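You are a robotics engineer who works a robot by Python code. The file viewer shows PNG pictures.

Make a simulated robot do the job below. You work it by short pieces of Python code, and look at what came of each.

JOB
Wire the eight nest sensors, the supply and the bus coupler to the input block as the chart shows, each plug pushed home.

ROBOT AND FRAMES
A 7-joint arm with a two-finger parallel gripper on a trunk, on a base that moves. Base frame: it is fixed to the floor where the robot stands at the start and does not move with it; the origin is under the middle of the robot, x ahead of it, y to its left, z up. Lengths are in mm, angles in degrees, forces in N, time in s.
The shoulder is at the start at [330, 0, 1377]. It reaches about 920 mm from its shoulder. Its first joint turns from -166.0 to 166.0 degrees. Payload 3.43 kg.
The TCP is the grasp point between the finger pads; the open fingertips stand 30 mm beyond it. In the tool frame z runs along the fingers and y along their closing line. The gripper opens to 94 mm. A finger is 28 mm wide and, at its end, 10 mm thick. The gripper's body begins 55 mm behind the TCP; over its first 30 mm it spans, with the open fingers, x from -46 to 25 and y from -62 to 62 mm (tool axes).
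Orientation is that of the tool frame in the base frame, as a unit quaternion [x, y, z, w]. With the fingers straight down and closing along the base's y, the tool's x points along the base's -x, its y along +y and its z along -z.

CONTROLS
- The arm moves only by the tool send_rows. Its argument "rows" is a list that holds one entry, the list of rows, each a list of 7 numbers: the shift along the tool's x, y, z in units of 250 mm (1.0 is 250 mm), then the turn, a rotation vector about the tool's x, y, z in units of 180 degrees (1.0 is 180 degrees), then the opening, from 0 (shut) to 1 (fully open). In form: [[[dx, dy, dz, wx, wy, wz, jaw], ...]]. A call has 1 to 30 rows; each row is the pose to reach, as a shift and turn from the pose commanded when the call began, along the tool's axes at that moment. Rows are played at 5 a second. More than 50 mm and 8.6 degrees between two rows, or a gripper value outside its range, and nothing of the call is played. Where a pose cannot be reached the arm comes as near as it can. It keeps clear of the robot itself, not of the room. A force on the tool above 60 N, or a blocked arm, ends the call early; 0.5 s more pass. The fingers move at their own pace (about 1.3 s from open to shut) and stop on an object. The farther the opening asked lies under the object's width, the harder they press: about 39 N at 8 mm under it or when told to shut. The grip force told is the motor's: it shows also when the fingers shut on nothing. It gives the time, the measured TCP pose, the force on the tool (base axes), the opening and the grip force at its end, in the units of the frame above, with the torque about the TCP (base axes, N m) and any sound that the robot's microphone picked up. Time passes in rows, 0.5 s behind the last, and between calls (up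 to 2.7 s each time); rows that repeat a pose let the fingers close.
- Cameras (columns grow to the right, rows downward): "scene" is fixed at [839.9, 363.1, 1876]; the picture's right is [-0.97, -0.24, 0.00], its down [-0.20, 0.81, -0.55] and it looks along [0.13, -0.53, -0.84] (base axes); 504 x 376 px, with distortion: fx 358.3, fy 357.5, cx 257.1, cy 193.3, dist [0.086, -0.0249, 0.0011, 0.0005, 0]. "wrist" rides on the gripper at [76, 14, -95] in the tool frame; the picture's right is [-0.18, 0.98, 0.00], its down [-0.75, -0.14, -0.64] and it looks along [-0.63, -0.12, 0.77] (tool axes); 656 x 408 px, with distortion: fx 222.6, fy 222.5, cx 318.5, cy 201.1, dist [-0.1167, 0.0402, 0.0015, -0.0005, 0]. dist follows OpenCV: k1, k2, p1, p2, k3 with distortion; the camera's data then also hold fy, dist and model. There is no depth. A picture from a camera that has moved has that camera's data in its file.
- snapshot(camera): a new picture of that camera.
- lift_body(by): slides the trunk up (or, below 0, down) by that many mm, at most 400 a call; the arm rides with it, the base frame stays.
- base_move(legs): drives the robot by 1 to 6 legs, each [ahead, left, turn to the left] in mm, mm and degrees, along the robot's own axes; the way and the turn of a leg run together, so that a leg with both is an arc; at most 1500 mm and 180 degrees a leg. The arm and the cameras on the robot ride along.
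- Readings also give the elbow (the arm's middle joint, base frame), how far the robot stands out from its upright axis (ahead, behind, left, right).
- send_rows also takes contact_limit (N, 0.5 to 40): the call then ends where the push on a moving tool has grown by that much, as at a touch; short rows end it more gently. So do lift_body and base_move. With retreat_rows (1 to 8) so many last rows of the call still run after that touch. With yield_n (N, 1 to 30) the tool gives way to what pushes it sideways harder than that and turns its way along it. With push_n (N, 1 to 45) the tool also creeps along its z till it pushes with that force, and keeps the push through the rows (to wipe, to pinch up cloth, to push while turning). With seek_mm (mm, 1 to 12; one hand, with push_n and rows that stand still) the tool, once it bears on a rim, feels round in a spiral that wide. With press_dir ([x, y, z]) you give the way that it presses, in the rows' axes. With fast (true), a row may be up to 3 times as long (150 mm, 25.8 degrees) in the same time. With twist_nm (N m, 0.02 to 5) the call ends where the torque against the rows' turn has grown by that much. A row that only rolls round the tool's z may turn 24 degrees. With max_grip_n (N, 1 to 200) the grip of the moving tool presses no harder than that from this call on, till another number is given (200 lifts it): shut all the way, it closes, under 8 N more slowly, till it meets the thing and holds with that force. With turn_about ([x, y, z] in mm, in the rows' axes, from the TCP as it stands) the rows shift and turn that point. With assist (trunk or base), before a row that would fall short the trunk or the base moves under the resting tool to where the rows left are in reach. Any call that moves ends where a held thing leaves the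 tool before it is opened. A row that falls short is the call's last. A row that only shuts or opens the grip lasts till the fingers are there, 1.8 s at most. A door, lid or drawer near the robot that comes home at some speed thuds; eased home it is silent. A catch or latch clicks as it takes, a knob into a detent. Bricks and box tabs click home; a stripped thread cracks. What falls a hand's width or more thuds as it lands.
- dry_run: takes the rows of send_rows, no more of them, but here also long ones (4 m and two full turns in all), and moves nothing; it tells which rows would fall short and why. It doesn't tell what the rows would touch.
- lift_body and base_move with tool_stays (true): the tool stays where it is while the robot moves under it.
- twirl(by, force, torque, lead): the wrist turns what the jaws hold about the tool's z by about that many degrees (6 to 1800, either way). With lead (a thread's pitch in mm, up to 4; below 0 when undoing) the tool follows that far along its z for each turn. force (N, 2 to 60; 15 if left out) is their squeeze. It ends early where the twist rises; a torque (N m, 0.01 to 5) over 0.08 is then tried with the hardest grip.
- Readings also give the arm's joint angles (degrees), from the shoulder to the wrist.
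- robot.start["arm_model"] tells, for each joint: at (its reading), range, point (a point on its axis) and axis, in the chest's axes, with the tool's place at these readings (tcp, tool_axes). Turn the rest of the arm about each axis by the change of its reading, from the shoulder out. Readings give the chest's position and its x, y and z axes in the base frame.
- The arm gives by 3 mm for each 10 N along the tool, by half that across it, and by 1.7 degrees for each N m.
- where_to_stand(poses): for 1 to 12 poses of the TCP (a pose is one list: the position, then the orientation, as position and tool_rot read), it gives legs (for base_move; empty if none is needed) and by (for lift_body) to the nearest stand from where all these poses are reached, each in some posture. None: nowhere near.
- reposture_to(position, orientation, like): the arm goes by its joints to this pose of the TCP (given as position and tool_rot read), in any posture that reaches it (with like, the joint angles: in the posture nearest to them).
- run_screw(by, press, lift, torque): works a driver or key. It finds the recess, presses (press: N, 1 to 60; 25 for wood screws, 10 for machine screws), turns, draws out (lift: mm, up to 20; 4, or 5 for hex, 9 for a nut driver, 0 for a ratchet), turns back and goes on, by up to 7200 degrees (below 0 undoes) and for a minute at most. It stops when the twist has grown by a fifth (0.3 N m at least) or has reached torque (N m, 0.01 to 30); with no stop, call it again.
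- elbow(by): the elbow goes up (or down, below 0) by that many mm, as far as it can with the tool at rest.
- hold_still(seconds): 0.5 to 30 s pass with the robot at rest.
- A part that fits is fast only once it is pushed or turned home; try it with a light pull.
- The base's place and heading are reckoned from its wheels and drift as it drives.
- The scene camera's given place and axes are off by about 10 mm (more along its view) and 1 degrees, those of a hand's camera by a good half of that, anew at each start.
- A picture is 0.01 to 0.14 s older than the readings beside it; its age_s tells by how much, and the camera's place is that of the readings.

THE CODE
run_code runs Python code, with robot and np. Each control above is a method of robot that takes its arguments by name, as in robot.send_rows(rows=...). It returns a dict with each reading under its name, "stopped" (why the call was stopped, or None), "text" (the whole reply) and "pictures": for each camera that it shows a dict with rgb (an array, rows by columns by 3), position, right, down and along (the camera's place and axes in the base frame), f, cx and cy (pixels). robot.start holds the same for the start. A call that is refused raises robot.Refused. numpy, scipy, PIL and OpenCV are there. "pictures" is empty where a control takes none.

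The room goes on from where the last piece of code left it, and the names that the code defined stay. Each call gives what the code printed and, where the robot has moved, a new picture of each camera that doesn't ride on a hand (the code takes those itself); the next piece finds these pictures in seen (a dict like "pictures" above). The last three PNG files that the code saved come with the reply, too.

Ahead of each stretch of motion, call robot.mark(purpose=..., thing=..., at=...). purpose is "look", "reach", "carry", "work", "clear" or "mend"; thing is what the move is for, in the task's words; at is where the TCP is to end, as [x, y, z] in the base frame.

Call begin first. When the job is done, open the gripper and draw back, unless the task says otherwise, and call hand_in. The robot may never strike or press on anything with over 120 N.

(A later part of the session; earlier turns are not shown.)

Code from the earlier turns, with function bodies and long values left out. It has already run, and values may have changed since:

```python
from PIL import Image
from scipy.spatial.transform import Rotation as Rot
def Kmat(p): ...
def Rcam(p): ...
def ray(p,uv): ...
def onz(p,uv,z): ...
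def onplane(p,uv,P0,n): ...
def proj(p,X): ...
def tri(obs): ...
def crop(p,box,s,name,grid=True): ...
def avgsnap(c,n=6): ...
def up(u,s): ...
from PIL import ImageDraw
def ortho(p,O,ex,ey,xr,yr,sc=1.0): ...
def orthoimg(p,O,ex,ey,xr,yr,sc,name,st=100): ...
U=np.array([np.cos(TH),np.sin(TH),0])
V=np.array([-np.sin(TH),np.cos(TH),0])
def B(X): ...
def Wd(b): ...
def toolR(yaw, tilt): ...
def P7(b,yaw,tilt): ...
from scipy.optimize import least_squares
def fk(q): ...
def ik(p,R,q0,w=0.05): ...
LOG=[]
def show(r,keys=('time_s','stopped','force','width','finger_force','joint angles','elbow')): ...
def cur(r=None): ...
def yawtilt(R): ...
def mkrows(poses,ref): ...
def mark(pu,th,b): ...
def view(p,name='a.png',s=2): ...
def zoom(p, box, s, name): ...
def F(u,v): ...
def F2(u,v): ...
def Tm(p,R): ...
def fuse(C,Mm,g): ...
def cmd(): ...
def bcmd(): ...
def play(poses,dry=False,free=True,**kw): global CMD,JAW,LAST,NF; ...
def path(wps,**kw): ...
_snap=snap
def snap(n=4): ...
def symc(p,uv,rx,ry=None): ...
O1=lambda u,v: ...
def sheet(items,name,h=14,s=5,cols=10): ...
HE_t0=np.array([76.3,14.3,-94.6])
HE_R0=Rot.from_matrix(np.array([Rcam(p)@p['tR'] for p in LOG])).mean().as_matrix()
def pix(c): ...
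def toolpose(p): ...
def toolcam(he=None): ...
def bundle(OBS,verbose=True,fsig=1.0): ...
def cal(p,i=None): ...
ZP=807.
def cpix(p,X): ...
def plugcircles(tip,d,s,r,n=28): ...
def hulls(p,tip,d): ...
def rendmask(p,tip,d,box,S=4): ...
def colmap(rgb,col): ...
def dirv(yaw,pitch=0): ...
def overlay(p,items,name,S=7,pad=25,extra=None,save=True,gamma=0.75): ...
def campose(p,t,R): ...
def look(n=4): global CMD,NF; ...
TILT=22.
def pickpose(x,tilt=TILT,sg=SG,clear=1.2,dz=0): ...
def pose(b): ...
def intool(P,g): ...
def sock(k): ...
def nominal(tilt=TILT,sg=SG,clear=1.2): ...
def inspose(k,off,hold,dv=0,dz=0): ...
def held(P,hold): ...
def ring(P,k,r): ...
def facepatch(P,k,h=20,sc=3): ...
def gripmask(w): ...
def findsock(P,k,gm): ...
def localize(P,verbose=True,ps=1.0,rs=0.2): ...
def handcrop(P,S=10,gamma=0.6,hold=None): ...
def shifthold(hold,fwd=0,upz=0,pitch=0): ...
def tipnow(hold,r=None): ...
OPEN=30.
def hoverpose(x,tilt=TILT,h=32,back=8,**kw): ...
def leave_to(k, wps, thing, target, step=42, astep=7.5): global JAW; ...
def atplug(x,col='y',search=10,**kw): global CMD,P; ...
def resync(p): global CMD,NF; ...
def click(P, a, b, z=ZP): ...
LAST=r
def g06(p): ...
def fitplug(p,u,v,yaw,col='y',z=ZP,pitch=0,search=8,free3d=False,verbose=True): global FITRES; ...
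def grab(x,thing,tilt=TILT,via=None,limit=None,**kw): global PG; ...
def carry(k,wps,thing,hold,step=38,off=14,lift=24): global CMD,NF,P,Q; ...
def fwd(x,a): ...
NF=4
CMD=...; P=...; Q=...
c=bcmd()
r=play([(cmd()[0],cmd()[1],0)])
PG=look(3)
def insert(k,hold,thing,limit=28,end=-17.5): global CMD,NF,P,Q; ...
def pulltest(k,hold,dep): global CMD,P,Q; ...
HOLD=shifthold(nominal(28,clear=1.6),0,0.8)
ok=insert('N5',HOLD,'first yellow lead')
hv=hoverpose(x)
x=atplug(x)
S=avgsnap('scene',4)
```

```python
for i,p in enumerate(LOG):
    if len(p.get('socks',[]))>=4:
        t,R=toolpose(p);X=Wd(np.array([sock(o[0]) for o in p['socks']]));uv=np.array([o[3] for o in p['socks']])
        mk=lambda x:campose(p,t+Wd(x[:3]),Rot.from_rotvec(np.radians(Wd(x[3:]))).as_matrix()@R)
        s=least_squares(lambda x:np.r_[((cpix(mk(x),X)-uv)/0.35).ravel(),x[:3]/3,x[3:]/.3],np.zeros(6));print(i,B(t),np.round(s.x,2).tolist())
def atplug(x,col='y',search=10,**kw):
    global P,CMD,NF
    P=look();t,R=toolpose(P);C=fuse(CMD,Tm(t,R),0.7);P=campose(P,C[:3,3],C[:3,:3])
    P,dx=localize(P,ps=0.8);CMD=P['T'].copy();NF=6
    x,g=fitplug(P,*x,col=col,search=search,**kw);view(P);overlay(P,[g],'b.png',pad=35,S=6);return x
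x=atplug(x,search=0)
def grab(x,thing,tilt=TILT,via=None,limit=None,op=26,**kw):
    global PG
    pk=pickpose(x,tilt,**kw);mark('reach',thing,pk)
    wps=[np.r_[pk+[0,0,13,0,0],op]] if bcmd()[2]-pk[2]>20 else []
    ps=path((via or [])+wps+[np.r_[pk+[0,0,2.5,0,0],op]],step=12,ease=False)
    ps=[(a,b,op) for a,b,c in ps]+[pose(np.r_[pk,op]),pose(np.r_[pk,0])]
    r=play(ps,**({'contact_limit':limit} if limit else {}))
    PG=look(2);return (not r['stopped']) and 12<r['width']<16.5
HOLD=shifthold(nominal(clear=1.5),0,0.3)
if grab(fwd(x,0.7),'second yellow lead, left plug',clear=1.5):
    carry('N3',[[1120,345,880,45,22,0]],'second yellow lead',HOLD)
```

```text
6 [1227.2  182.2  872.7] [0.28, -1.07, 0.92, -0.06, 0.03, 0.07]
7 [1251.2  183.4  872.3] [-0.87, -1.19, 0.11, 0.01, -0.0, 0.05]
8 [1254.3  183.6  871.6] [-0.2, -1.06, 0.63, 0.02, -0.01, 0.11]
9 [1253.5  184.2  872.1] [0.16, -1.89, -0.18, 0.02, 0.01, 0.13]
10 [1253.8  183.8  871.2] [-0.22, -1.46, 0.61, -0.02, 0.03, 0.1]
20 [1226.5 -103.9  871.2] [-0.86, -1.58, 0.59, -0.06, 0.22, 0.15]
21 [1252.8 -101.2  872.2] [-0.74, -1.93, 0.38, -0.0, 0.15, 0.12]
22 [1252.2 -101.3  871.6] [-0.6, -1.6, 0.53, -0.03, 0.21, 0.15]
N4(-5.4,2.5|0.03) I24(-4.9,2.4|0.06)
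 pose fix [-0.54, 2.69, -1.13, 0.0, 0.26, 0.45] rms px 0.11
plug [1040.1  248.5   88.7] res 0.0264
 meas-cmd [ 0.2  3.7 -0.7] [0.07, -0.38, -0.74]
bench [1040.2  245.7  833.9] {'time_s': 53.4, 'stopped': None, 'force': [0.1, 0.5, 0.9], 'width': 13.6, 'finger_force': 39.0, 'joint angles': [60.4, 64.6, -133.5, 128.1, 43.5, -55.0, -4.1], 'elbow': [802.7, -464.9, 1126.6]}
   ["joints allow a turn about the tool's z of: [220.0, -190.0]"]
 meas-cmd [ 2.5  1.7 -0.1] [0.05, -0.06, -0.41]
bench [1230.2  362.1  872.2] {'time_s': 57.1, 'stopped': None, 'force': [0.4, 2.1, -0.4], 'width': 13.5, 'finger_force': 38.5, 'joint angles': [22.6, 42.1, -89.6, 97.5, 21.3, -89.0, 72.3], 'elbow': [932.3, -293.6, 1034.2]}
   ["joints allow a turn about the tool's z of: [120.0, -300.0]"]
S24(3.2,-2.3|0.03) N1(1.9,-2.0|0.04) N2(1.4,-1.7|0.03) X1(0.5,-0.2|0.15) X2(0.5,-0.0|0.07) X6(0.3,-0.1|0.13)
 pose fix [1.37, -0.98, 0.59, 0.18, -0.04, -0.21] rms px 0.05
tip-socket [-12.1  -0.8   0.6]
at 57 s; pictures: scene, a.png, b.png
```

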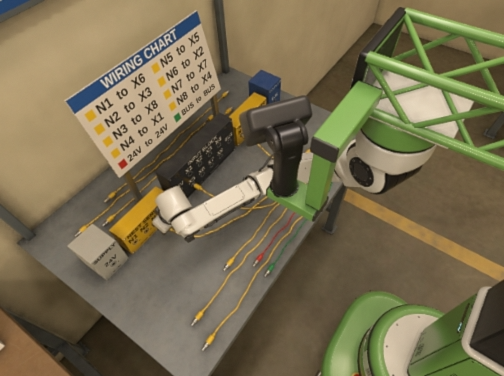

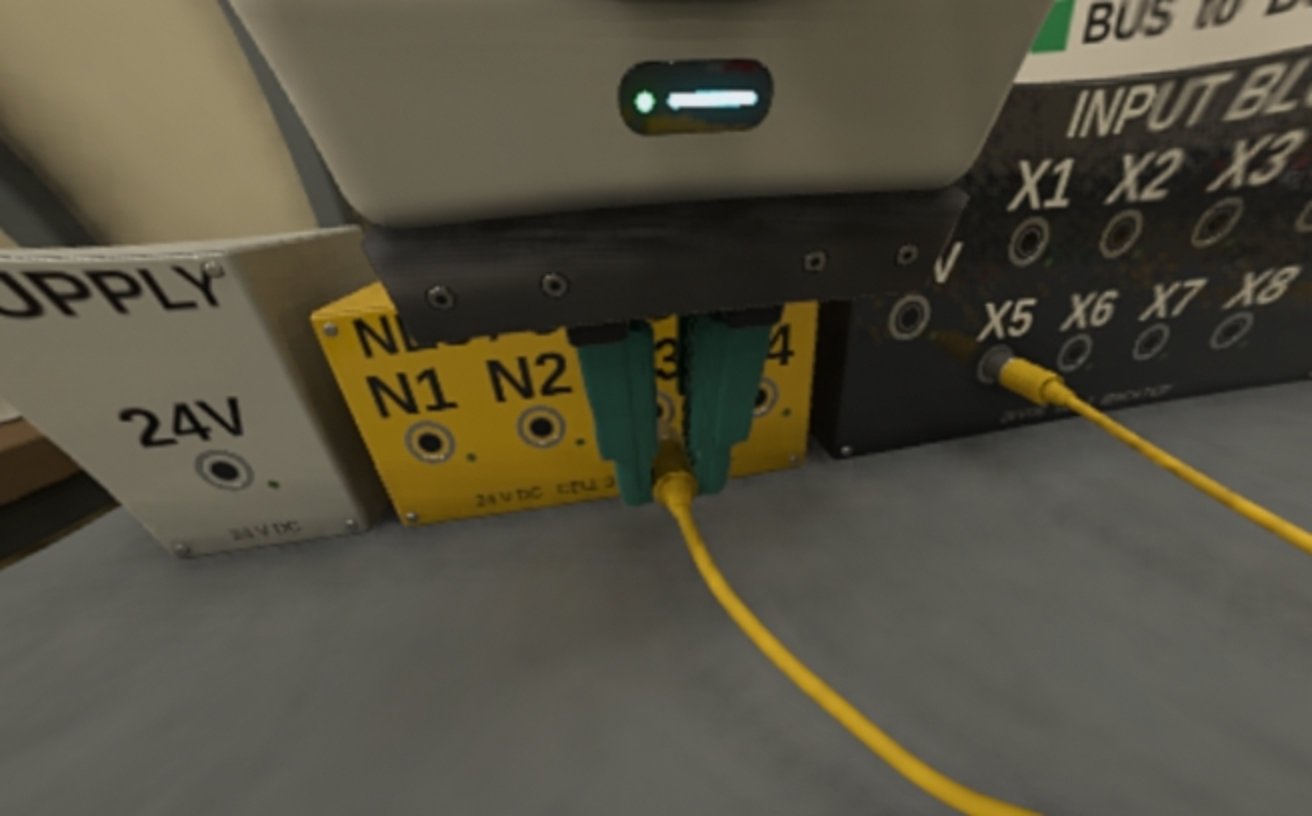

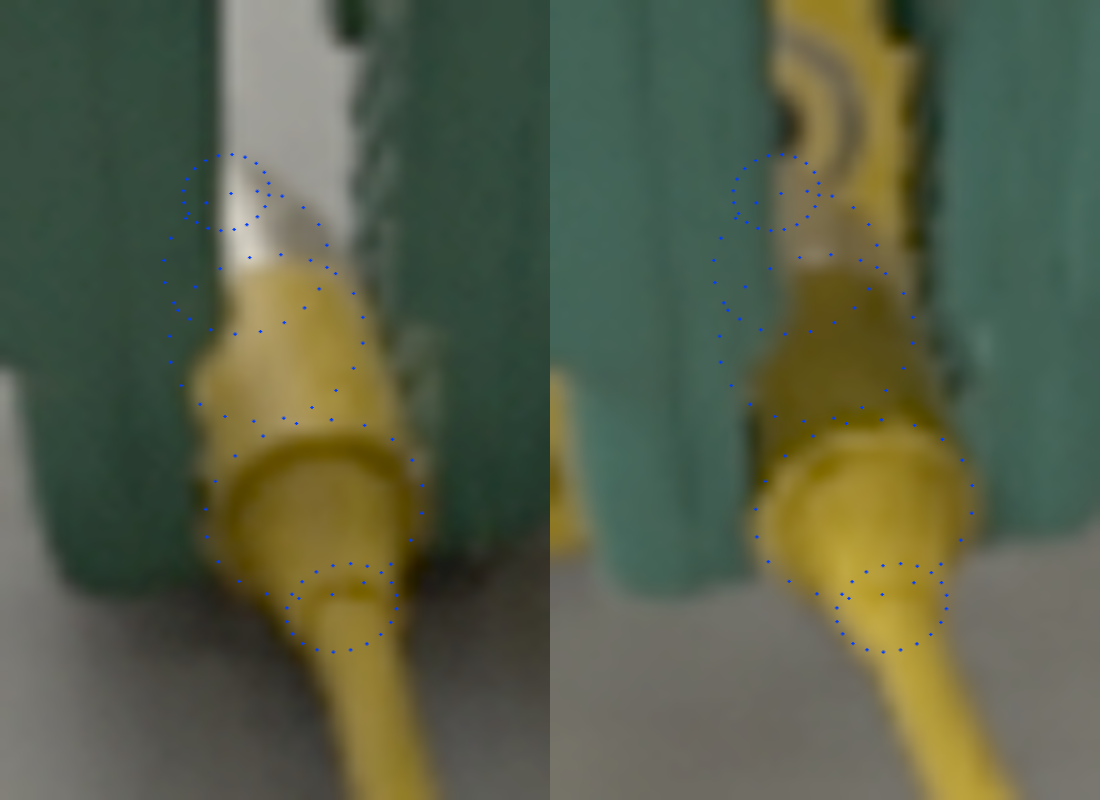

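```python
for p in LOG[-4:]: print(B(p['tp']),B(p['cam2'][0]),B(p['cp']),np.round(yawtilt(p['tR']),2).tolist(),np.round(yawtilt(p['cam2'][1]),2).tolist(),np.round(yawtilt(p['cR']),2).tolist())
HOLD=shifthold(nominal(clear=1.5),-1.4,0.2)
ok=insert('N3',HOLD,'second yellow lead');print(ok)
S=avgsnap('scene',4);crop(S,(90,100,390,360),4,'c.png',grid=False)
```

```text
[1040.6  238.4  864.6] [1039.5  238.4  863.9] [1038.7  235.8  865.8] [90.03, 21.99] [90.12, 21.9] [90.02, 21.99]
[1040.6  238.4  864.6] [1039.5  238.4  863.9] [1038.8  236.2  865.5] [90.03, 21.99] [90.12, 21.9] [90.03, 21.98]
[1040.2  245.7  833.9] [1040.1  245.4  834.3] [1040.   242.9  834.5] [88.0, 22.08] [87.89, 21.96] [88.54, 22.0]
[1230.2  362.1  872.2] [1229.6  361.9  872.2] [1228.2  360.8  872.2] [-0.25, 22.06] [-0.19, 22.11] [0.07, 22.02]
 meas-cmd [-3.2  1.6 -0.3] [-0.28, 0.22, -0.24]
bench [1257.4  362.2  872.1] {'time_s': 59.3, 'stopped': None, 'force': [-10.1, 3.1, 2.5], 'width': 13.5, 'finger_force': 38.9, 'joint angles': [19.3, 44.4, -86.7, 92.0, 23.8, -86.7, 70.5], 'elbow': [950.8, -288.2, 1046.1]}
   ["joints allow a turn about the tool's z of: [130.0, -290.0]", 'heard: snap']
pushed: snap True force [-10.5  -0.9   2.5] tip [12.9 -0.  -0.7] 5
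 meas-cmd [ 4.4  1.4 -0.3] [0.01, -0.55, -0.32]
bench [1257.   361.9  871.6] {'time_s': 59.9, 'stopped': None, 'force': [8.8, 1.2, -0.9], 'width': 13.5, 'finger_force': 38.8, 'joint angles': [20.1, 43.8, -87.2, 92.7, 22.6, -86.2, 70.5], 'elbow': [947.3, -290.6, 1040.5]}
   ["joints allow a turn about the tool's z of: [120.0, -290.0]"]
pulled: force [ 7.7  4.4 -0.9] tip [12.7 -0.1 -0.7]
True
at 60 s; pictures: scene, c.png
```

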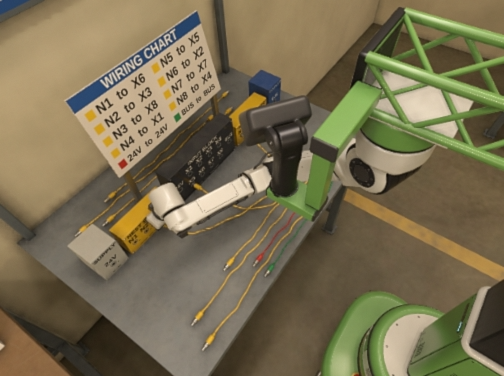

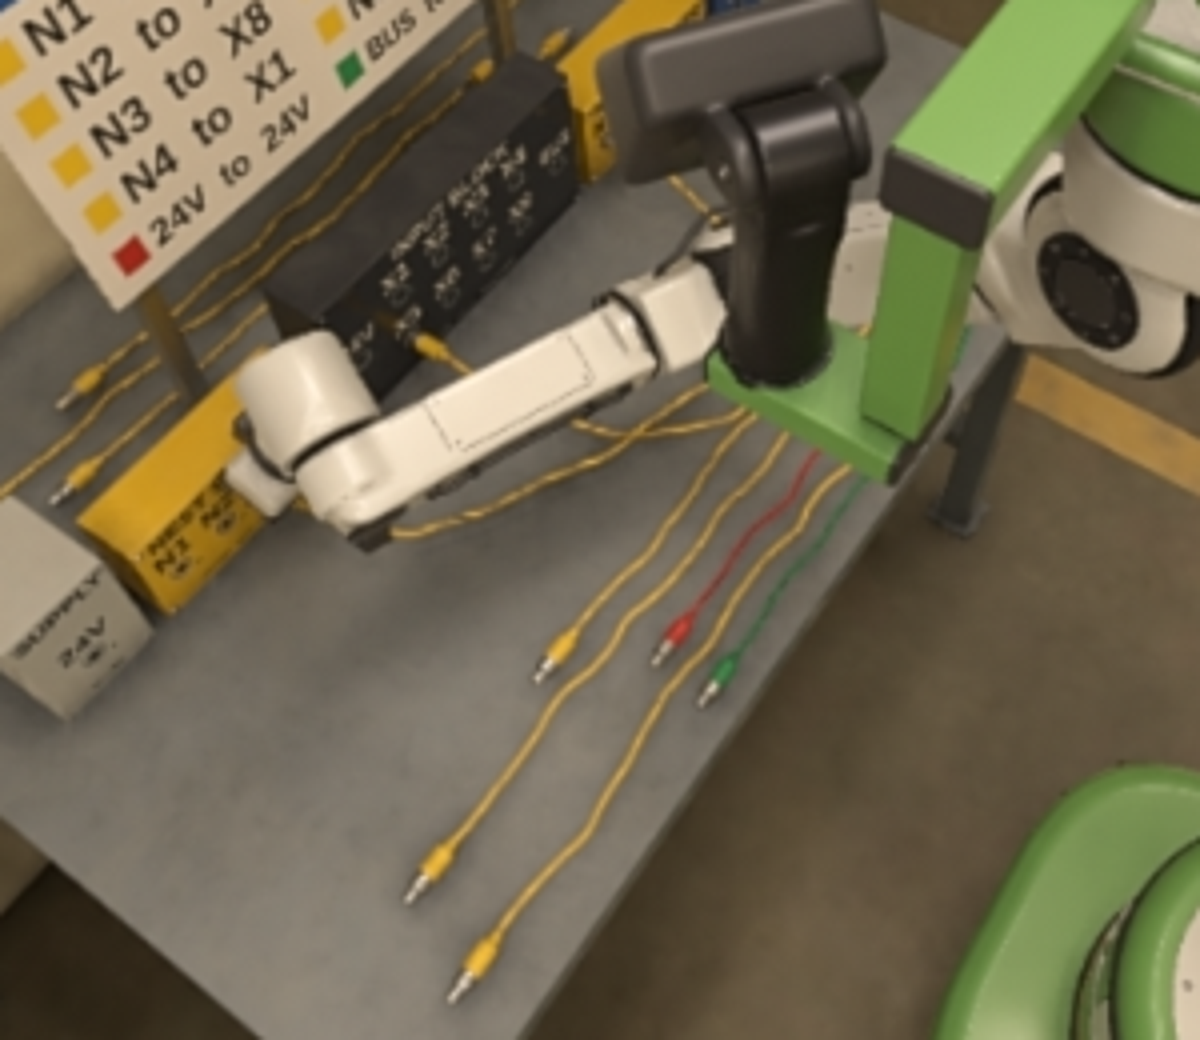

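```python
OFF=Wd([-0.4,-1.4,0.5]);ROFF=Rot.from_rotvec(np.radians(Wd([0,0.1,0.1]))).as_matrix()
def cur(r=None):
    r=r or LAST
    return np.array(r['position'],float)+OFF,ROFF@Rot.from_quat(r['tool_rot']).as_matrix()
def look(n=4):
    global CMD,NF
    p=_snap(n);R2=Rcam(p).T@HE_R0;t2=p['position']-R2@HE_t0+OFF;R2=ROFF@R2
    p['cam2']=(t2,R2);p['M']=fuse(Tm(p['tp'],p['tR']),Tm(t2,R2),.5);p['cp'],p['cR']=cmd()
    return campose(p,p['M'][:3,3],p['M'][:3,:3])
def atplug(x,col='y',search=10,fit=True,**kw):
    global P,CMD,NF
    P=look();C=fuse(CMD,P['M'],0.7);P=campose(P,C[:3,3],C[:3,:3])
    Q,dx=localize(P,ps=0.6,rs=.15)
    if len(P['socks'])>=3: P=Q
    CMD=P['T'].copy();NF=4;view(P)
    if not fit: return
    x,g=fitplug(P,*x,col=col,search=search,**kw);overlay(P,[g],'b.png',pad=35,S=6);return x
x=[1090,-215,-90];hv=hoverpose(x,h=60,back=15)
leave_to('N3',[[1160,200,930,-20,22,OPEN],np.r_[hv+[5,70,20,12,0],OPEN],np.r_[hv,OPEN]],'second yellow lead, right plug',pickpose(x))
atplug(x,fit=False)
```

```text
meas-cmd [ 3.  -1.   0.7] [0.12, -0.54, -0.09]
bench [1255.9  361.   872.1] {'time_s': 61.1, 'stopped': None, 'force': [0.3, -0.3, -0.4], 'width': 29.5, 'finger_force': 0.1, 'joint angles': [20.1, 43.8, -87.1, 92.8, 22.7, -86.3, 70.4], 'elbow': [947.3, -290.6, 1040.5]}
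   ['mean force: [0.74, 0.29, -0.85]', "joints allow a turn about the tool's z of: [130.0, -290.0]"]
 meas-cmd [-1.7 -0.6  0.7] [-0.25, 0.17, 0.2]
bench [1088.7 -191.9  894.5] {'time_s': 64.9, 'stopped': None, 'force': [-0.3, 0.1, 0.5], 'width': 29.5, 'finger_force': 0.0, 'joint angles': [91.5, 32.2, -86.7, 107.9, 10.6, -107.9, 89.4], 'elbow': [682.5, -343.6, 995.7]}
   ["joints allow a turn about the tool's z of: [100.0, -320.0]"]
N7(1.2,-0.7|0.03) N8(1.3,-0.7|0.03) CBUS(1.5,-0.6|0.05)
 pose fix [-0.12, -0.75, 0.41, -0.05, -0.08, -0.11] rms px 0.07
at 65 s; pictures: scene, a.png
```

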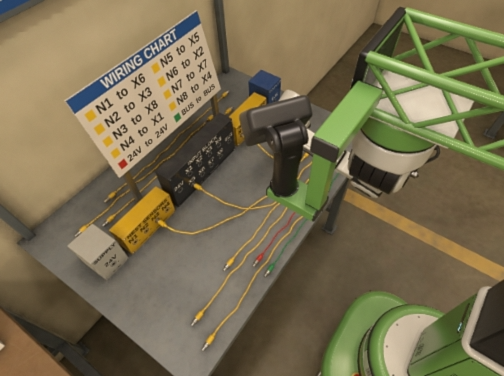

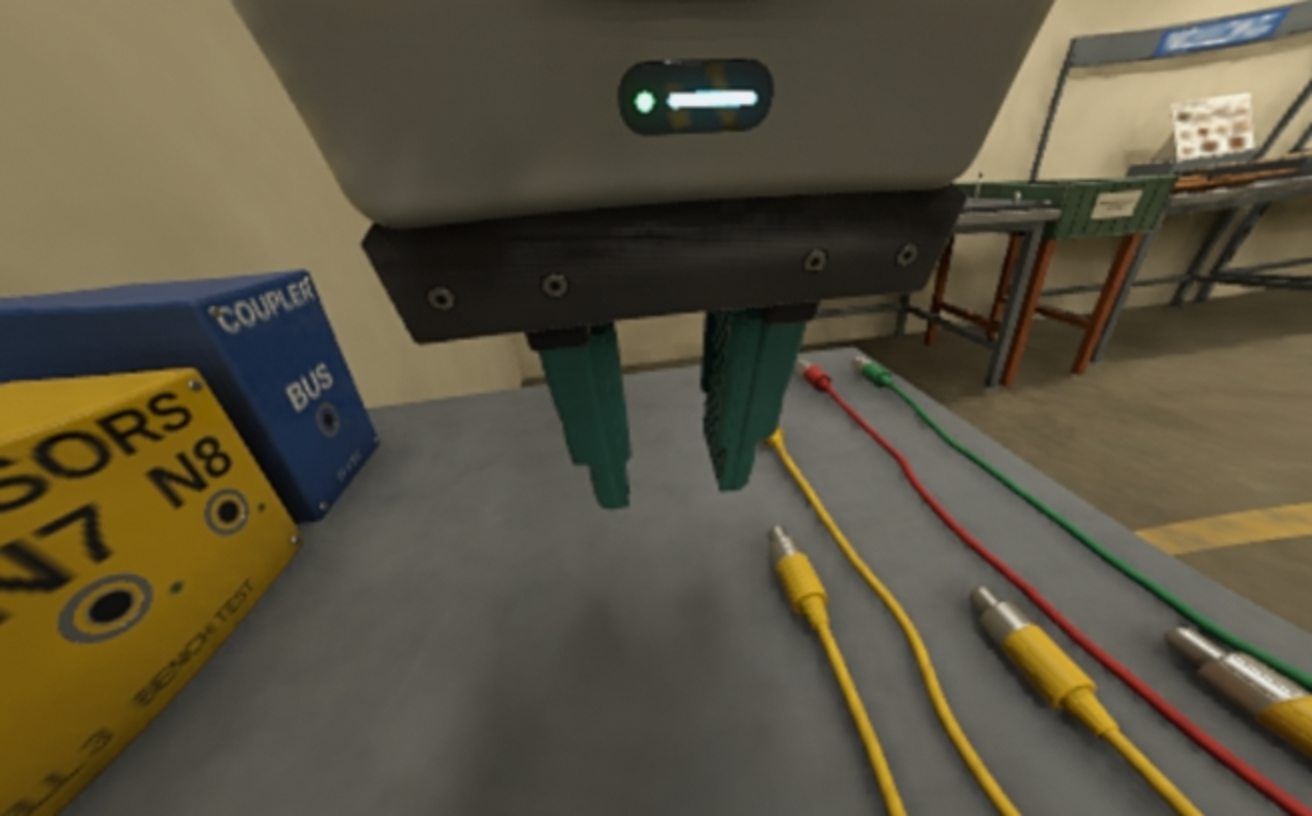

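```python
x0=click(P,(800,581),(780,540));x,g=fitplug(P,*x0,search=4);overlay(P,[g],'b.png',pad=30,S=6)
def top(P,x,name='c.png',h=110):
    im=orthoimg(P,[0,0,805],-V,U,(-x[1]-h,-x[1]+h),(x[0]-h*.7,x[0]+h*.7),4,None,20);d=ImageDraw.Draw(im)
    y=np.radians(x[2]);e=np.array([np.cos(y),np.sin(y)]);n=np.array([-e[1],e[0]]);c=np.array(x[:2])+4*e
    for s in(1,-1):
        q=[c+a*e+s*b*n for a,b in[(-15,13),(13,13),(13,23),(-15,23),(-15,13)]]
        d.line([((-p[1]+x[1]+h)*4,(x[0]+h*.7-p[0])*4) for p in q],fill=(255,0,255))
    im.save(name)
top(P,x)
```

```text
plug [1038.3 -190.1  -91.9] res 0.0238
at 65 s; pictures: b.png, c.png
```

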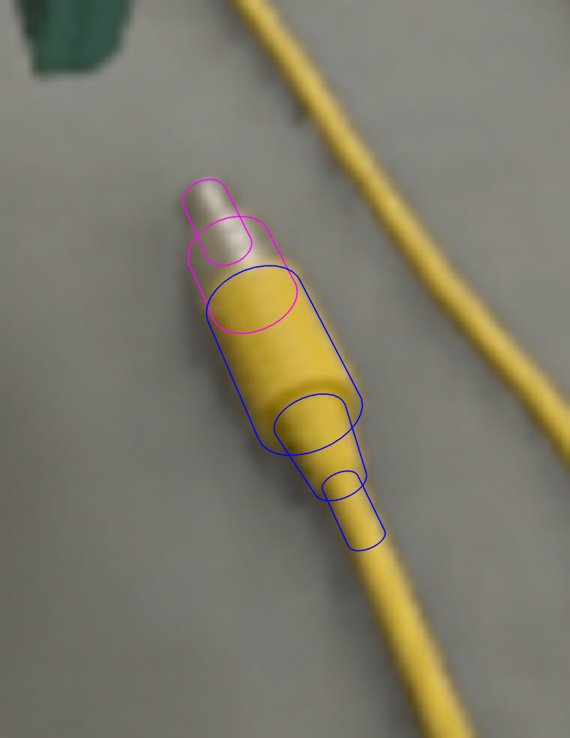

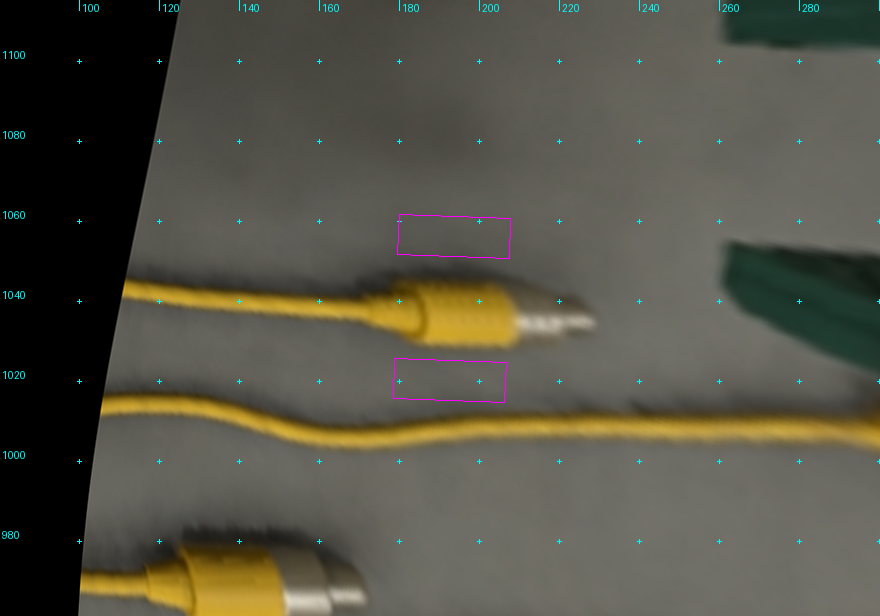

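```python
def reach_ok(ps):
    r=robot.dry_run(rows=[mkrows(ps[:30],cmd())])
    if 'every row' not in r['text']: print('DRY',len(ps),r['text']);return False
    return True
def holdfrom(PG,x,tilt,zp=ZP):
    d=dirv(x[2]);tip=Wd([x[0],x[1],zp])+33.5*d;Ti=np.linalg.inv(PG['T']);t=Ti[:3,:3]@tip+Ti[:3,3];dd=Ti[:3,:3]@d
    t[1]=0;dd[1]=0;dd/=np.linalg.norm(dd);n=nominal(tilt);e=t-n[0]
    print('hold vs nominal: fwd %.1f up %.1f tilt %.1f'%(e@n[1],e@np.array([-n[1][2],0,n[1][0]]),np.degrees(np.arctan2(dd[2],-dd[0]))));return t,dd
def grab(x,thing,tilt=TILT,via=None,limit=None,op=26,clear=1.5,**kw):
    global PG,HOLD,CMD
    pk=pickpose(x,tilt,clear=clear,**kw);c=bcmd()
    wps=[np.r_[pk+[0,0,16,0,0],op]] if c[2]-pk[2]>22 else []
    a=path((via or [])+wps,step=26,ease=False) if wps or via else []
    ps=[(p,R,op) for p,R,w in a]+[pose(np.r_[pk+[0,0,h,0,0],op]) for h in (7,2,0)]+[pose(np.r_[pk,0])]
    if not reach_ok(ps): return False
    mark('reach',thing,pk)
    r=play(ps,**({'contact_limit':limit} if limit else {}))
    PG=look(2);C=fuse(CMD,PG['M'],.6);PG=campose(PG,C[:3,3],C[:3,:3]);HOLD=holdfrom(PG,x,tilt,ZP+kw.get('dz',0))
    ok=(not r['stopped']) and 12<r['width']<16.5
    if not ok: view(PG);Image.fromarray(handcrop(PG,hold=HOLD)).save('b.png')
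    return ok
def carry(k,wps,thing,hold,step=38,off=14,lift=24,**kw):
    global P,Q,CMD,NF
    pre=inspose(k,off,hold);c=bcmd()
    first=[np.r_[c[:3]+[0,0,lift],c[3:]]] if lift else []
    ps=path(first+wps+[np.r_[pre+[-22,0,3,0,0],0],np.r_[pre,0]],step=step)
    if not reach_ok(ps): return False
    mark('carry',thing+' to '+k,pre)
    r=play(ps,**kw)
    P=look();Q,dx=localize(P,ps=1.5,rs=0.2);view(P)
    CMD=Q['T'].copy();NF=8
    Image.fromarray(np.hstack([handcrop(PG,hold=hold),handcrop(P,hold=hold)])).save('b.png')
    print('tip-socket',B(held(Q,hold)[0])-sock(k),'force',B(r['force']));return True
if grab(fwd(x,0.4),'second yellow lead, right plug'):
    carry('X8',[[1085,-120,893,-55,22,0],[1160,0,892,-15,22,0]],'second yellow lead',HOLD)
```

```text
meas-cmd [ 1.1  1.8 -1.1] [-0.14, -0.05, -0.08]
bench [1040. -180.  833.] {'time_s': 67.5, 'stopped': None, 'force': [-0.1, -0.1, 0.9], 'width': 13.0, 'finger_force': 39.0, 'joint angles': [109.0, 24.5, -100.8, 107.5, 2.1, -100.8, 86.6], 'elbow': [658.3, -284.4, 964.8]}
   ["joints allow a turn about the tool's z of: [100.0, -320.0]"]
hold vs nominal: fwd 1.4 up 0.4 tilt 22.1
 meas-cmd [1.  0.8 2.3] [0.01, -0.13, 0.14]
bench [1228.6   28.7  873.6] {'time_s': 71.0, 'stopped': None, 'force': [-0.7, 0.1, -1.0], 'width': 13.0, 'finger_force': 38.7, 'joint angles': [74.4, 42.9, -100.0, 109.2, 29.3, -79.6, 36.8], 'elbow': [739.2, -400.6, 1030.8]}
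   ["joints allow a turn about the tool's z of: [160.0, -270.0]"]
I24(0.5,0.5|0.06) X1(0.7,0.4|0.06) X6(0.6,0.3|0.06) X7(0.7,0.5|0.16) N6(0.8,-0.1|0.04) N7(0.8,-0.2|0.04)
 pose fix [-0.08, -0.71, -0.12, -0.07, 0.04, 0.01] rms px 0.07
tip-socket [-12.7   0.6   0.7] force [-0.7 -0.2 -1. ]
at 71 s; pictures: scene, a.png, b.png
```

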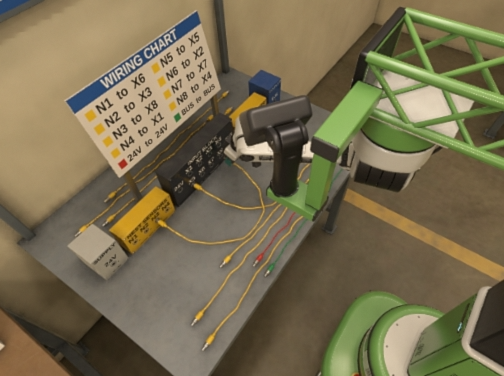

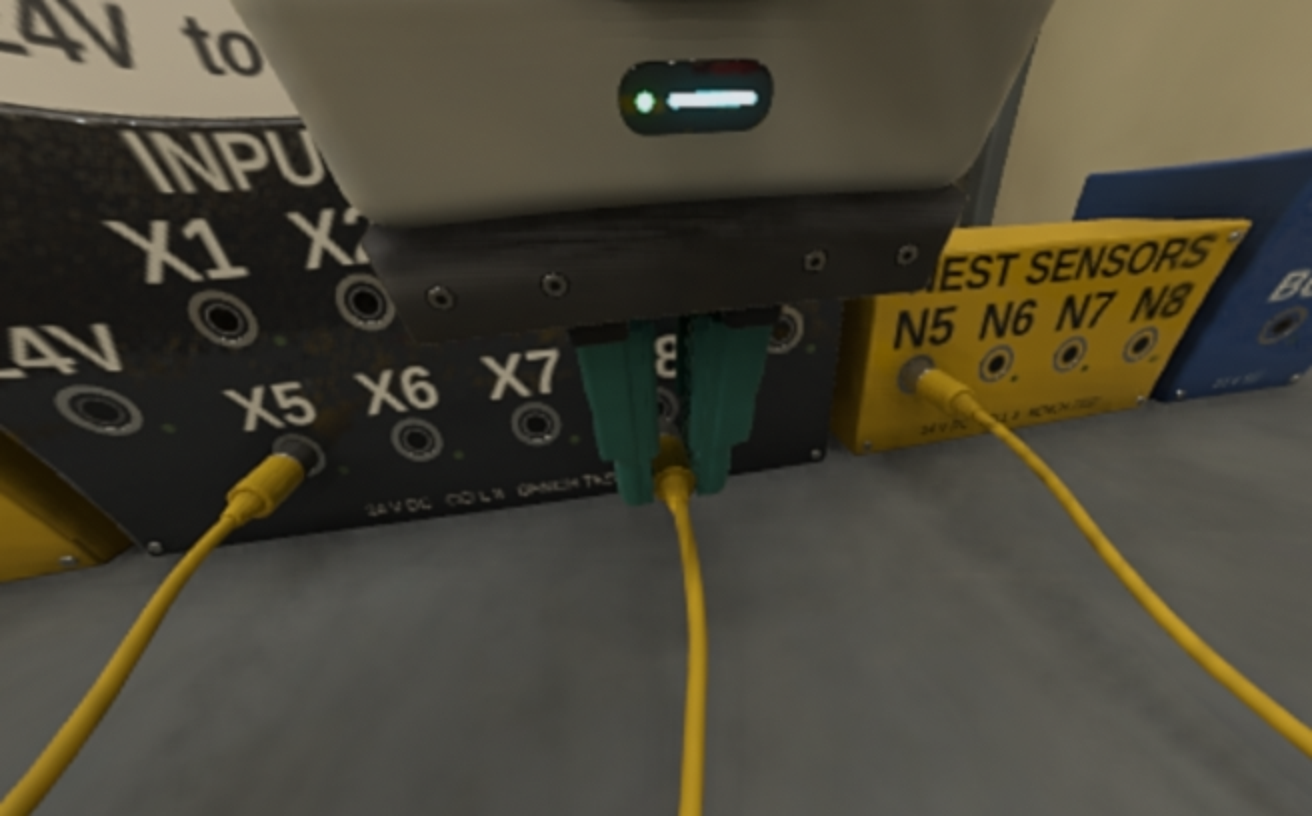

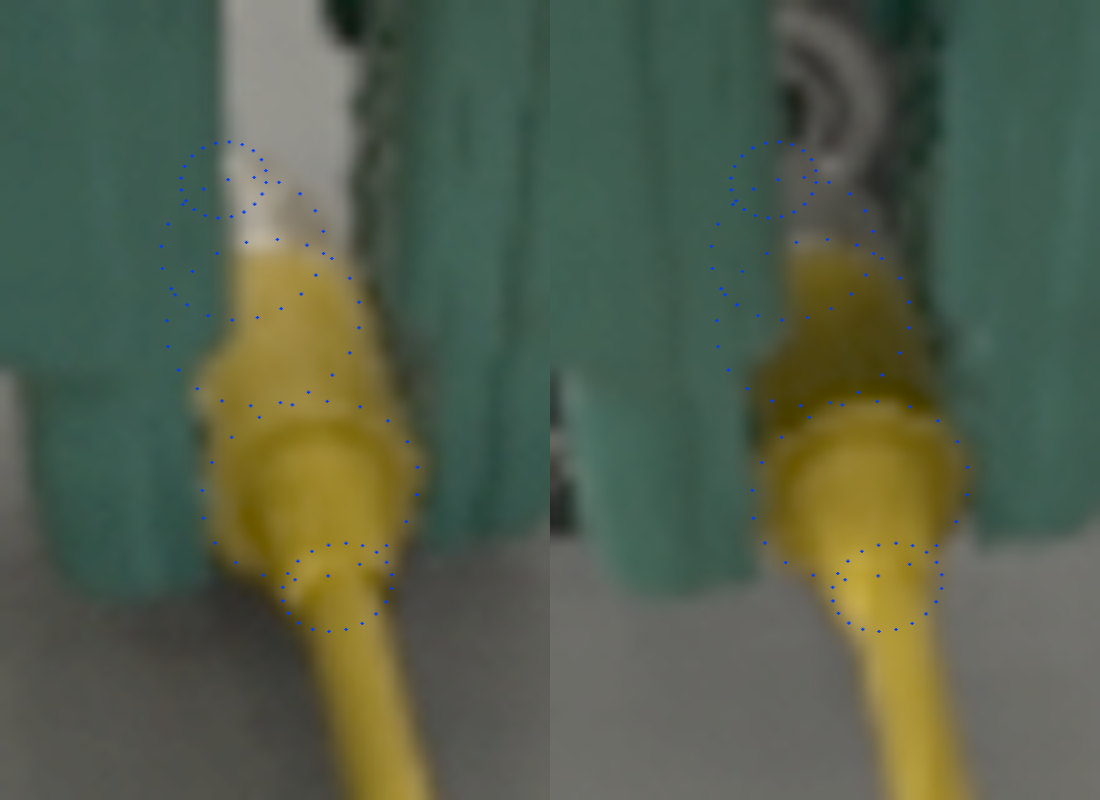

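```python
HOLD=shifthold(HOLD,-0.8,0)
ok=insert('X8',HOLD,'second yellow lead');print(ok)
if ok:
    x=[1010,330,90];hv=hoverpose(x,h=38)
    leave_to('X8',[[1140,140,930,30,22,OPEN],np.r_[hv+[5,-50,22,-10,0],OPEN],np.r_[hv,OPEN]],'third yellow lead, left plug',pickpose(x))
    x=atplug(x,search=14);top(P,x)
```

```text
meas-cmd [-5.   0.8  1.1] [-0.1, 0.67, -0.08]
bench [1254.8   28.7  872.4] {'time_s': 73.2, 'stopped': None, 'force': [-15.2, 4.9, 2.6], 'width': 13.0, 'finger_force': 38.7, 'joint angles': [68.5, 44.4, -95.7, 103.9, 31.7, -78.6, 36.6], 'elbow': [763.8, -404.6, 1041.7]}
   ["joints allow a turn about the tool's z of: [160.0, -270.0]", 'heard: snap']
pushed: snap True force [-15.9  -1.1   2.6] tip [12.   0.1  0.1] 7
 meas-cmd [2.5 0.6 0.2] [-0.01, -0.5, 0.0]
bench [1253.4   28.6  871.5] {'time_s': 73.8, 'stopped': None, 'force': [8.0, -5.0, -0.5], 'width': 13.0, 'finger_force': 38.9, 'joint angles': [69.7, 43.6, -96.5, 104.7, 30.2, -77.9, 36.5], 'elbow': [762.6, -402.5, 1038.4]}
   ["joints allow a turn about the tool's z of: [160.0, -270.0]"]
pulled: force [ 9.3 -1.7 -0.5] tip [11.4  0.1  0.2]
True
 meas-cmd [ 1.7  0.4 -0.1] [-0.01, -0.5, 0.0]
bench [1252.6   28.3  871.2] {'time_s': 74.9, 'stopped': None, 'force': [0.3, 1.0, 0.3], 'width': 30.5, 'finger_force': 0.0, 'joint angles': [69.7, 43.7, -96.4, 104.8, 30.2, -78.0, 36.4], 'elbow': [762.6, -402.5, 1038.4]}
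   ['mean force: [1.47, -0.07, -0.84]', "joints allow a turn about the tool's z of: [160.0, -270.0]"]
 meas-cmd [-2.4  0.9 -0.3] [-0.02, -0.09, -0.34]
bench [1008.   317.1  871.5] {'time_s': 78.5, 'stopped': None, 'force': [0.3, -0.1, 0.2], 'width': 30.5, 'finger_force': 0.1, 'joint angles': [60.4, 48.0, -126.1, 134.0, 39.2, -76.7, -5.4], 'elbow': [799.3, -402.2, 1045.1]}
   ["joints allow a turn about the tool's z of: [210.0, -210.0]"]

plug [1021.2  328.2   87.1] res 0.0277
at 78 s; pictures: scene, a.png, b.png, c.png
```

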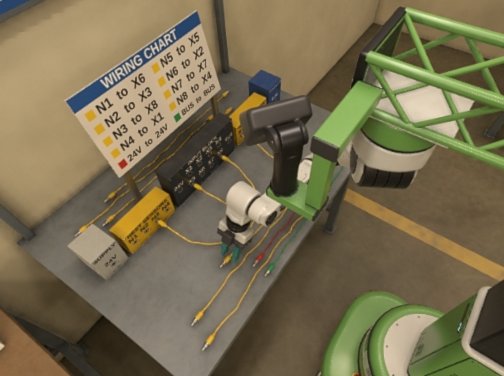

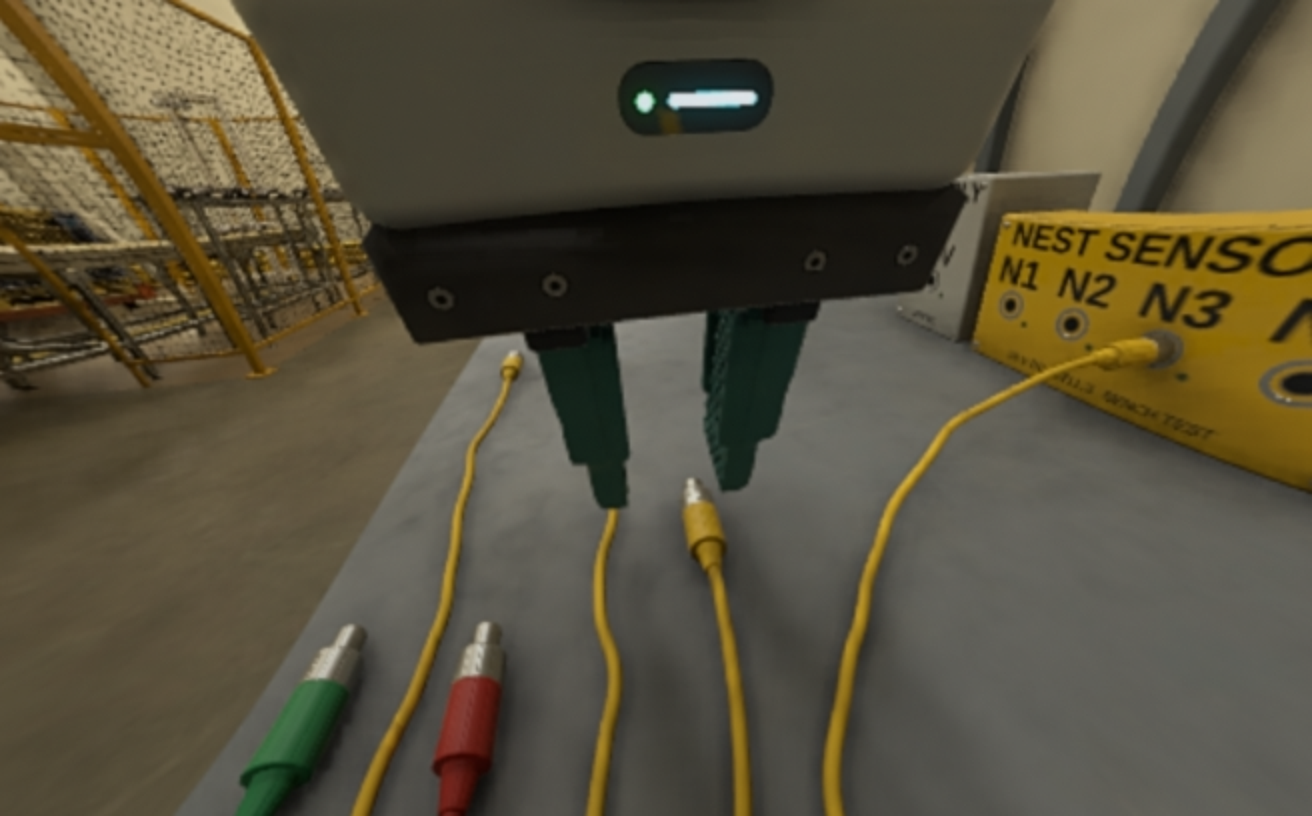

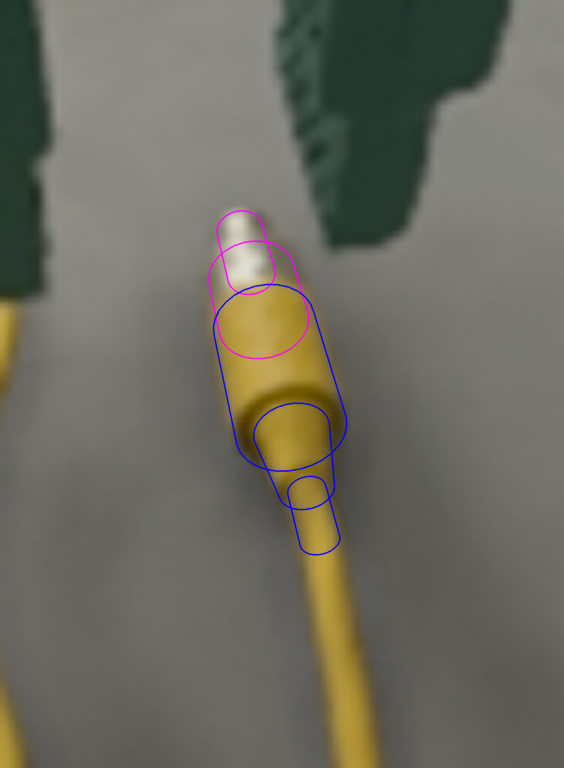

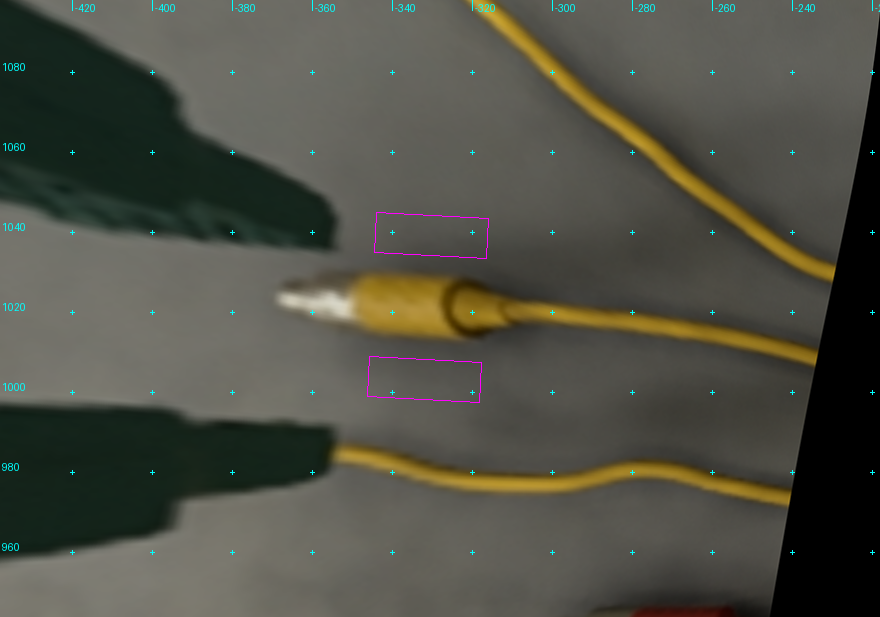

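```python
def pulltest(k,hold,dep,by=2.3):
    global CMD,P,Q
    for n in range(2):
        b=inspose(k,-dep[0]+by+1.2*n,hold);b[1:3]+=0.7*np.clip(dep[1:],-1.5,1.5)
        r=play([pose(np.r_[b,0])],free=False);f=B(r['force'])
        if f[0]>1.8: break
    C_=CMD.copy();P=look(2);CMD=C_;Q,dx=localize(P,ps=4,rs=.4,verbose=False);dep2=B(held(Q,hold)[0])-sock(k)
    print('pulled: force',f,'tip',dep2)
    ok=f[0]>1.5 and dep[0]-dep2[0]<1.2
    if not ok: view(P);Image.fromarray(handcrop(P,hold=hold)).save('b.png')
    return ok
if grab(x,'third yellow lead, left plug'):
    carry('N1',[[1115,440,885,45,22,0]],'third yellow lead',HOLD)
```

```text
meas-cmd [ 1.2  1.6 -0.3] [-0.03, -0.02, 0.02]
bench [1022.5  324.   833.8] {'time_s': 80.2, 'stopped': None, 'force': [-0.1, -0.3, -0.5], 'width': 13.2, 'finger_force': 39.0, 'joint angles': [59.9, 45.4, -127.1, 126.9, 37.0, -72.7, -6.2], 'elbow': [798.6, -387.8, 1030.3]}
   ["joints allow a turn about the tool's z of: [210.0, -210.0]"]
hold vs nominal: fwd -0.6 up -0.3 tilt 22.0
 meas-cmd [ 0.4 -0.5 -0.5] [0.1, -0.0, 0.05]
bench [1228.9  457.4  871.6] {'time_s': 83.8, 'stopped': None, 'force': [-0.8, 0.3, 0.3], 'width': 13.1, 'finger_force': 38.9, 'joint angles': [0.2, 39.7, -71.8, 84.1, 16.8, -89.8, 71.3], 'elbow': [969.8, -204.1, 1028.3]}
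   ["joints allow a turn about the tool's z of: [120.0, -290.0]"]
S24(0.5,-0.8|0.01) N4(-0.8,-0.8|0.03) I24(-1.2,-0.5|0.11) X1(-1.6,-0.5|0.12)
 pose fix [0.94, -0.09, 0.24, 0.0, -0.01, 0.01] rms px 0.05
tip-socket [-13.   -0.7   0.1] force [-0.9 -0.   0.3]
at 84 s; pictures: scene, a.png, b.png
```

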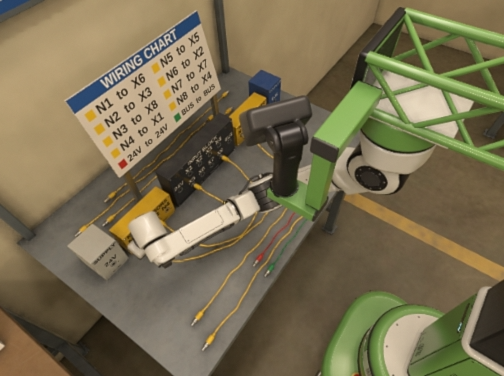

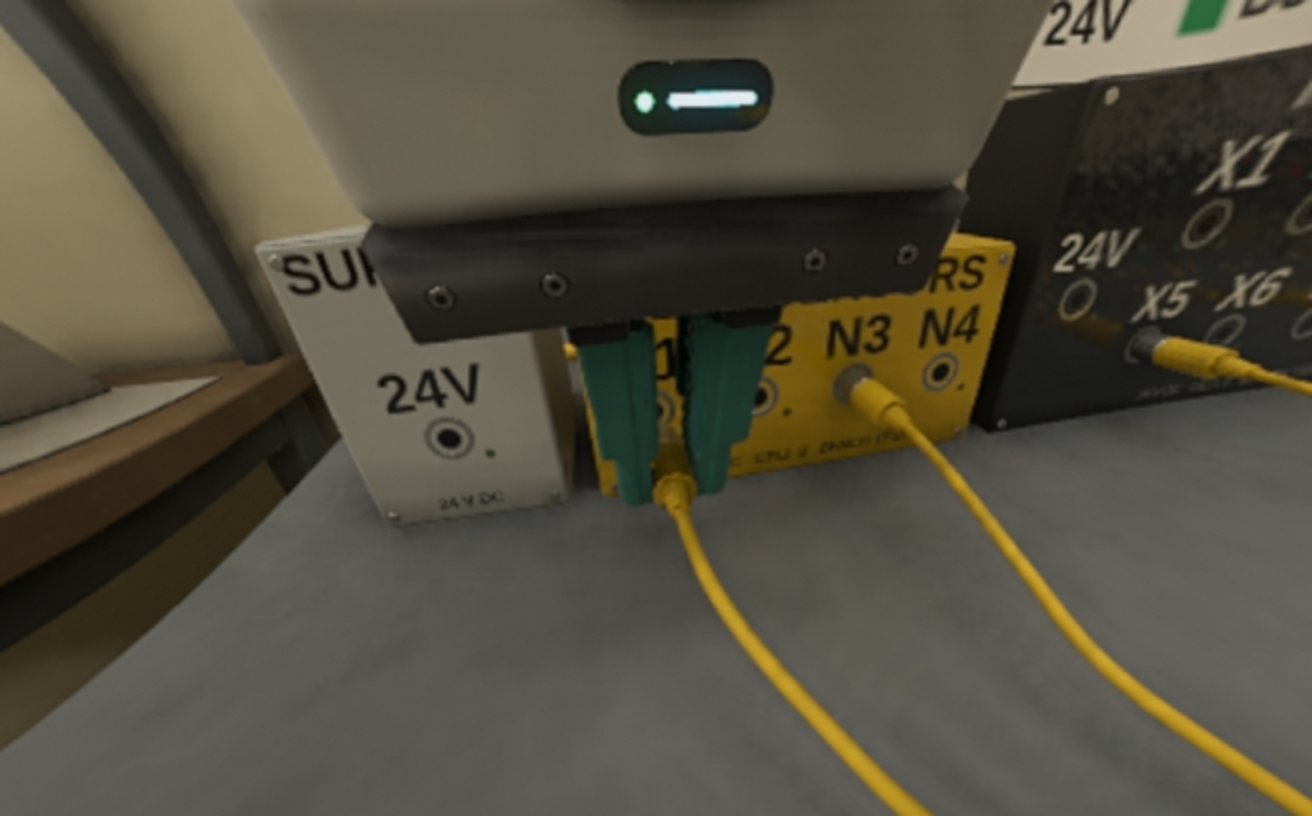

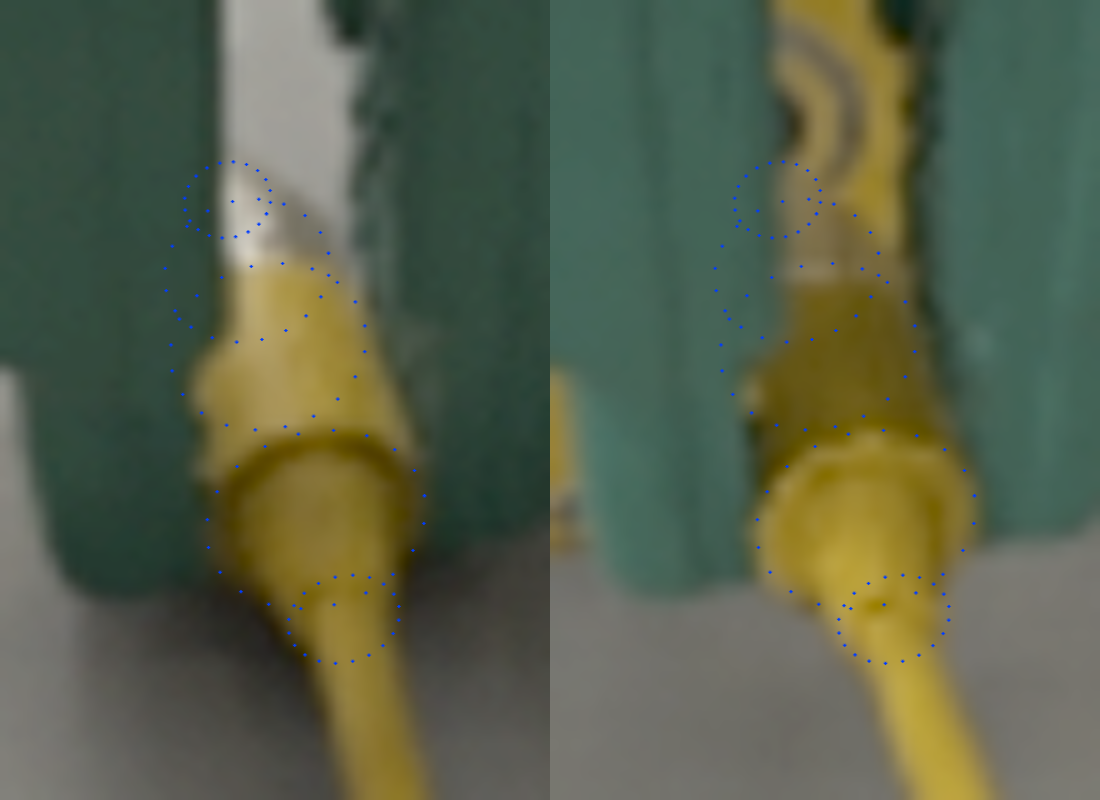

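```python
HOLD=shifthold(nominal(clear=1.5),-2.0,0.2)
ok=insert('N1',HOLD,'third yellow lead');print(ok)
if ok:
    x=[1020,-85,-90];hv=hoverpose(x,h=55,back=15)
    wps=[[1150,300,930,-20,22,OPEN],np.r_[hv+[10,70,20,12,0],OPEN],np.r_[hv,OPEN]]
    c=bcmd();print(reach_ok(path([c+[-12,0,30,0,0,0]]+wps,step=42)))
    leave_to('N1',wps,'third yellow lead, right plug',pickpose(x))
    atplug(x,fit=False)
```

```text
meas-cmd [-6.1  0.7  0.8] [-0.77, 1.07, -0.19]
bench [1255.2  458.6  872.7] {'time_s': 86.0, 'stopped': None, 'force': [-21.9, 2.2, 7.1], 'width': 13.1, 'finger_force': 38.5, 'joint angles': [-2.0, 43.7, -71.1, 77.6, 20.8, -87.1, 70.4], 'elbow': [986.2, -197.9, 1049.0]}
   ["joints allow a turn about the tool's z of: [120.0, -290.0]", 'heard: snap']
pushed: snap True force [-21.2  -6.1   7.1] tip [11.   0.2  0.2] 3
 meas-cmd [ 3.  -0.6  0.1] [-0.12, 0.01, 0.0]
bench [1255.5  457.4  872.1] {'time_s': 86.5, 'stopped': None, 'force': [0.5, -0.2, 2.1], 'width': 13.1, 'finger_force': 38.9, 'joint angles': [-1.4, 42.9, -71.4, 78.7, 19.4, -86.8, 70.7], 'elbow': [982.9, -201.0, 1044.8]}
   ["joints allow a turn about the tool's z of: [120.0, -290.0]"]
 meas-cmd [ 4.  -0.6 -0.1] [-0.17, -0.37, -0.03]
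bench [1255.3  457.5  871.9] {'time_s': 86.9, 'stopped': None, 'force': [4.9, -0.6, 2.0], 'width': 13.1, 'finger_force': 38.8, 'joint angles': [-1.4, 42.8, -71.5, 78.8, 19.0, -86.7, 70.8], 'elbow': [983.1, -201.7, 1043.5]}
   ["joints allow a turn about the tool's z of: [120.0, -290.0]"]
pulled: force [4.8 1.3 2. ] tip [10.8  0.1  0.5]
True
True
 meas-cmd [ 3.2  0.5 -0.1] [-0.05, -0.35, -0.01]
bench [1254.6  458.6  871.9] {'time_s': 88.5, 'stopped': None, 'force': [0.0, -0.4, 0.2], 'width': 30.0, 'finger_force': 0.1, 'joint angles': [-1.4, 42.8, -71.4, 78.8, 19.0, -86.7, 70.7], 'elbow': [982.3, -204.0, 1042.6]}
   ['mean force: [-0.04, -0.05, -0.37]', "joints allow a turn about the tool's z of: [120.0, -290.0]"]
 meas-cmd [-1.4  3.8 -0.2] [-0.4, -0.02, 0.21]
bench [1019.   -57.5  888.6] {'time_s': 95.4, 'stopped': None, 'force': [-0.6, -0.5, 1.1], 'width': 30.0, 'finger_force': 0.2, 'joint angles': [-68.1, 26.6, 100.1, 118.8, -44.3, -95.1, 42.9], 'elbow': [860.7, -59.8, 974.1]}
   ["joints allow a turn about the tool's z of: [230.0, -230.0]"]
at 95 s; pictures: scene, a.png
```

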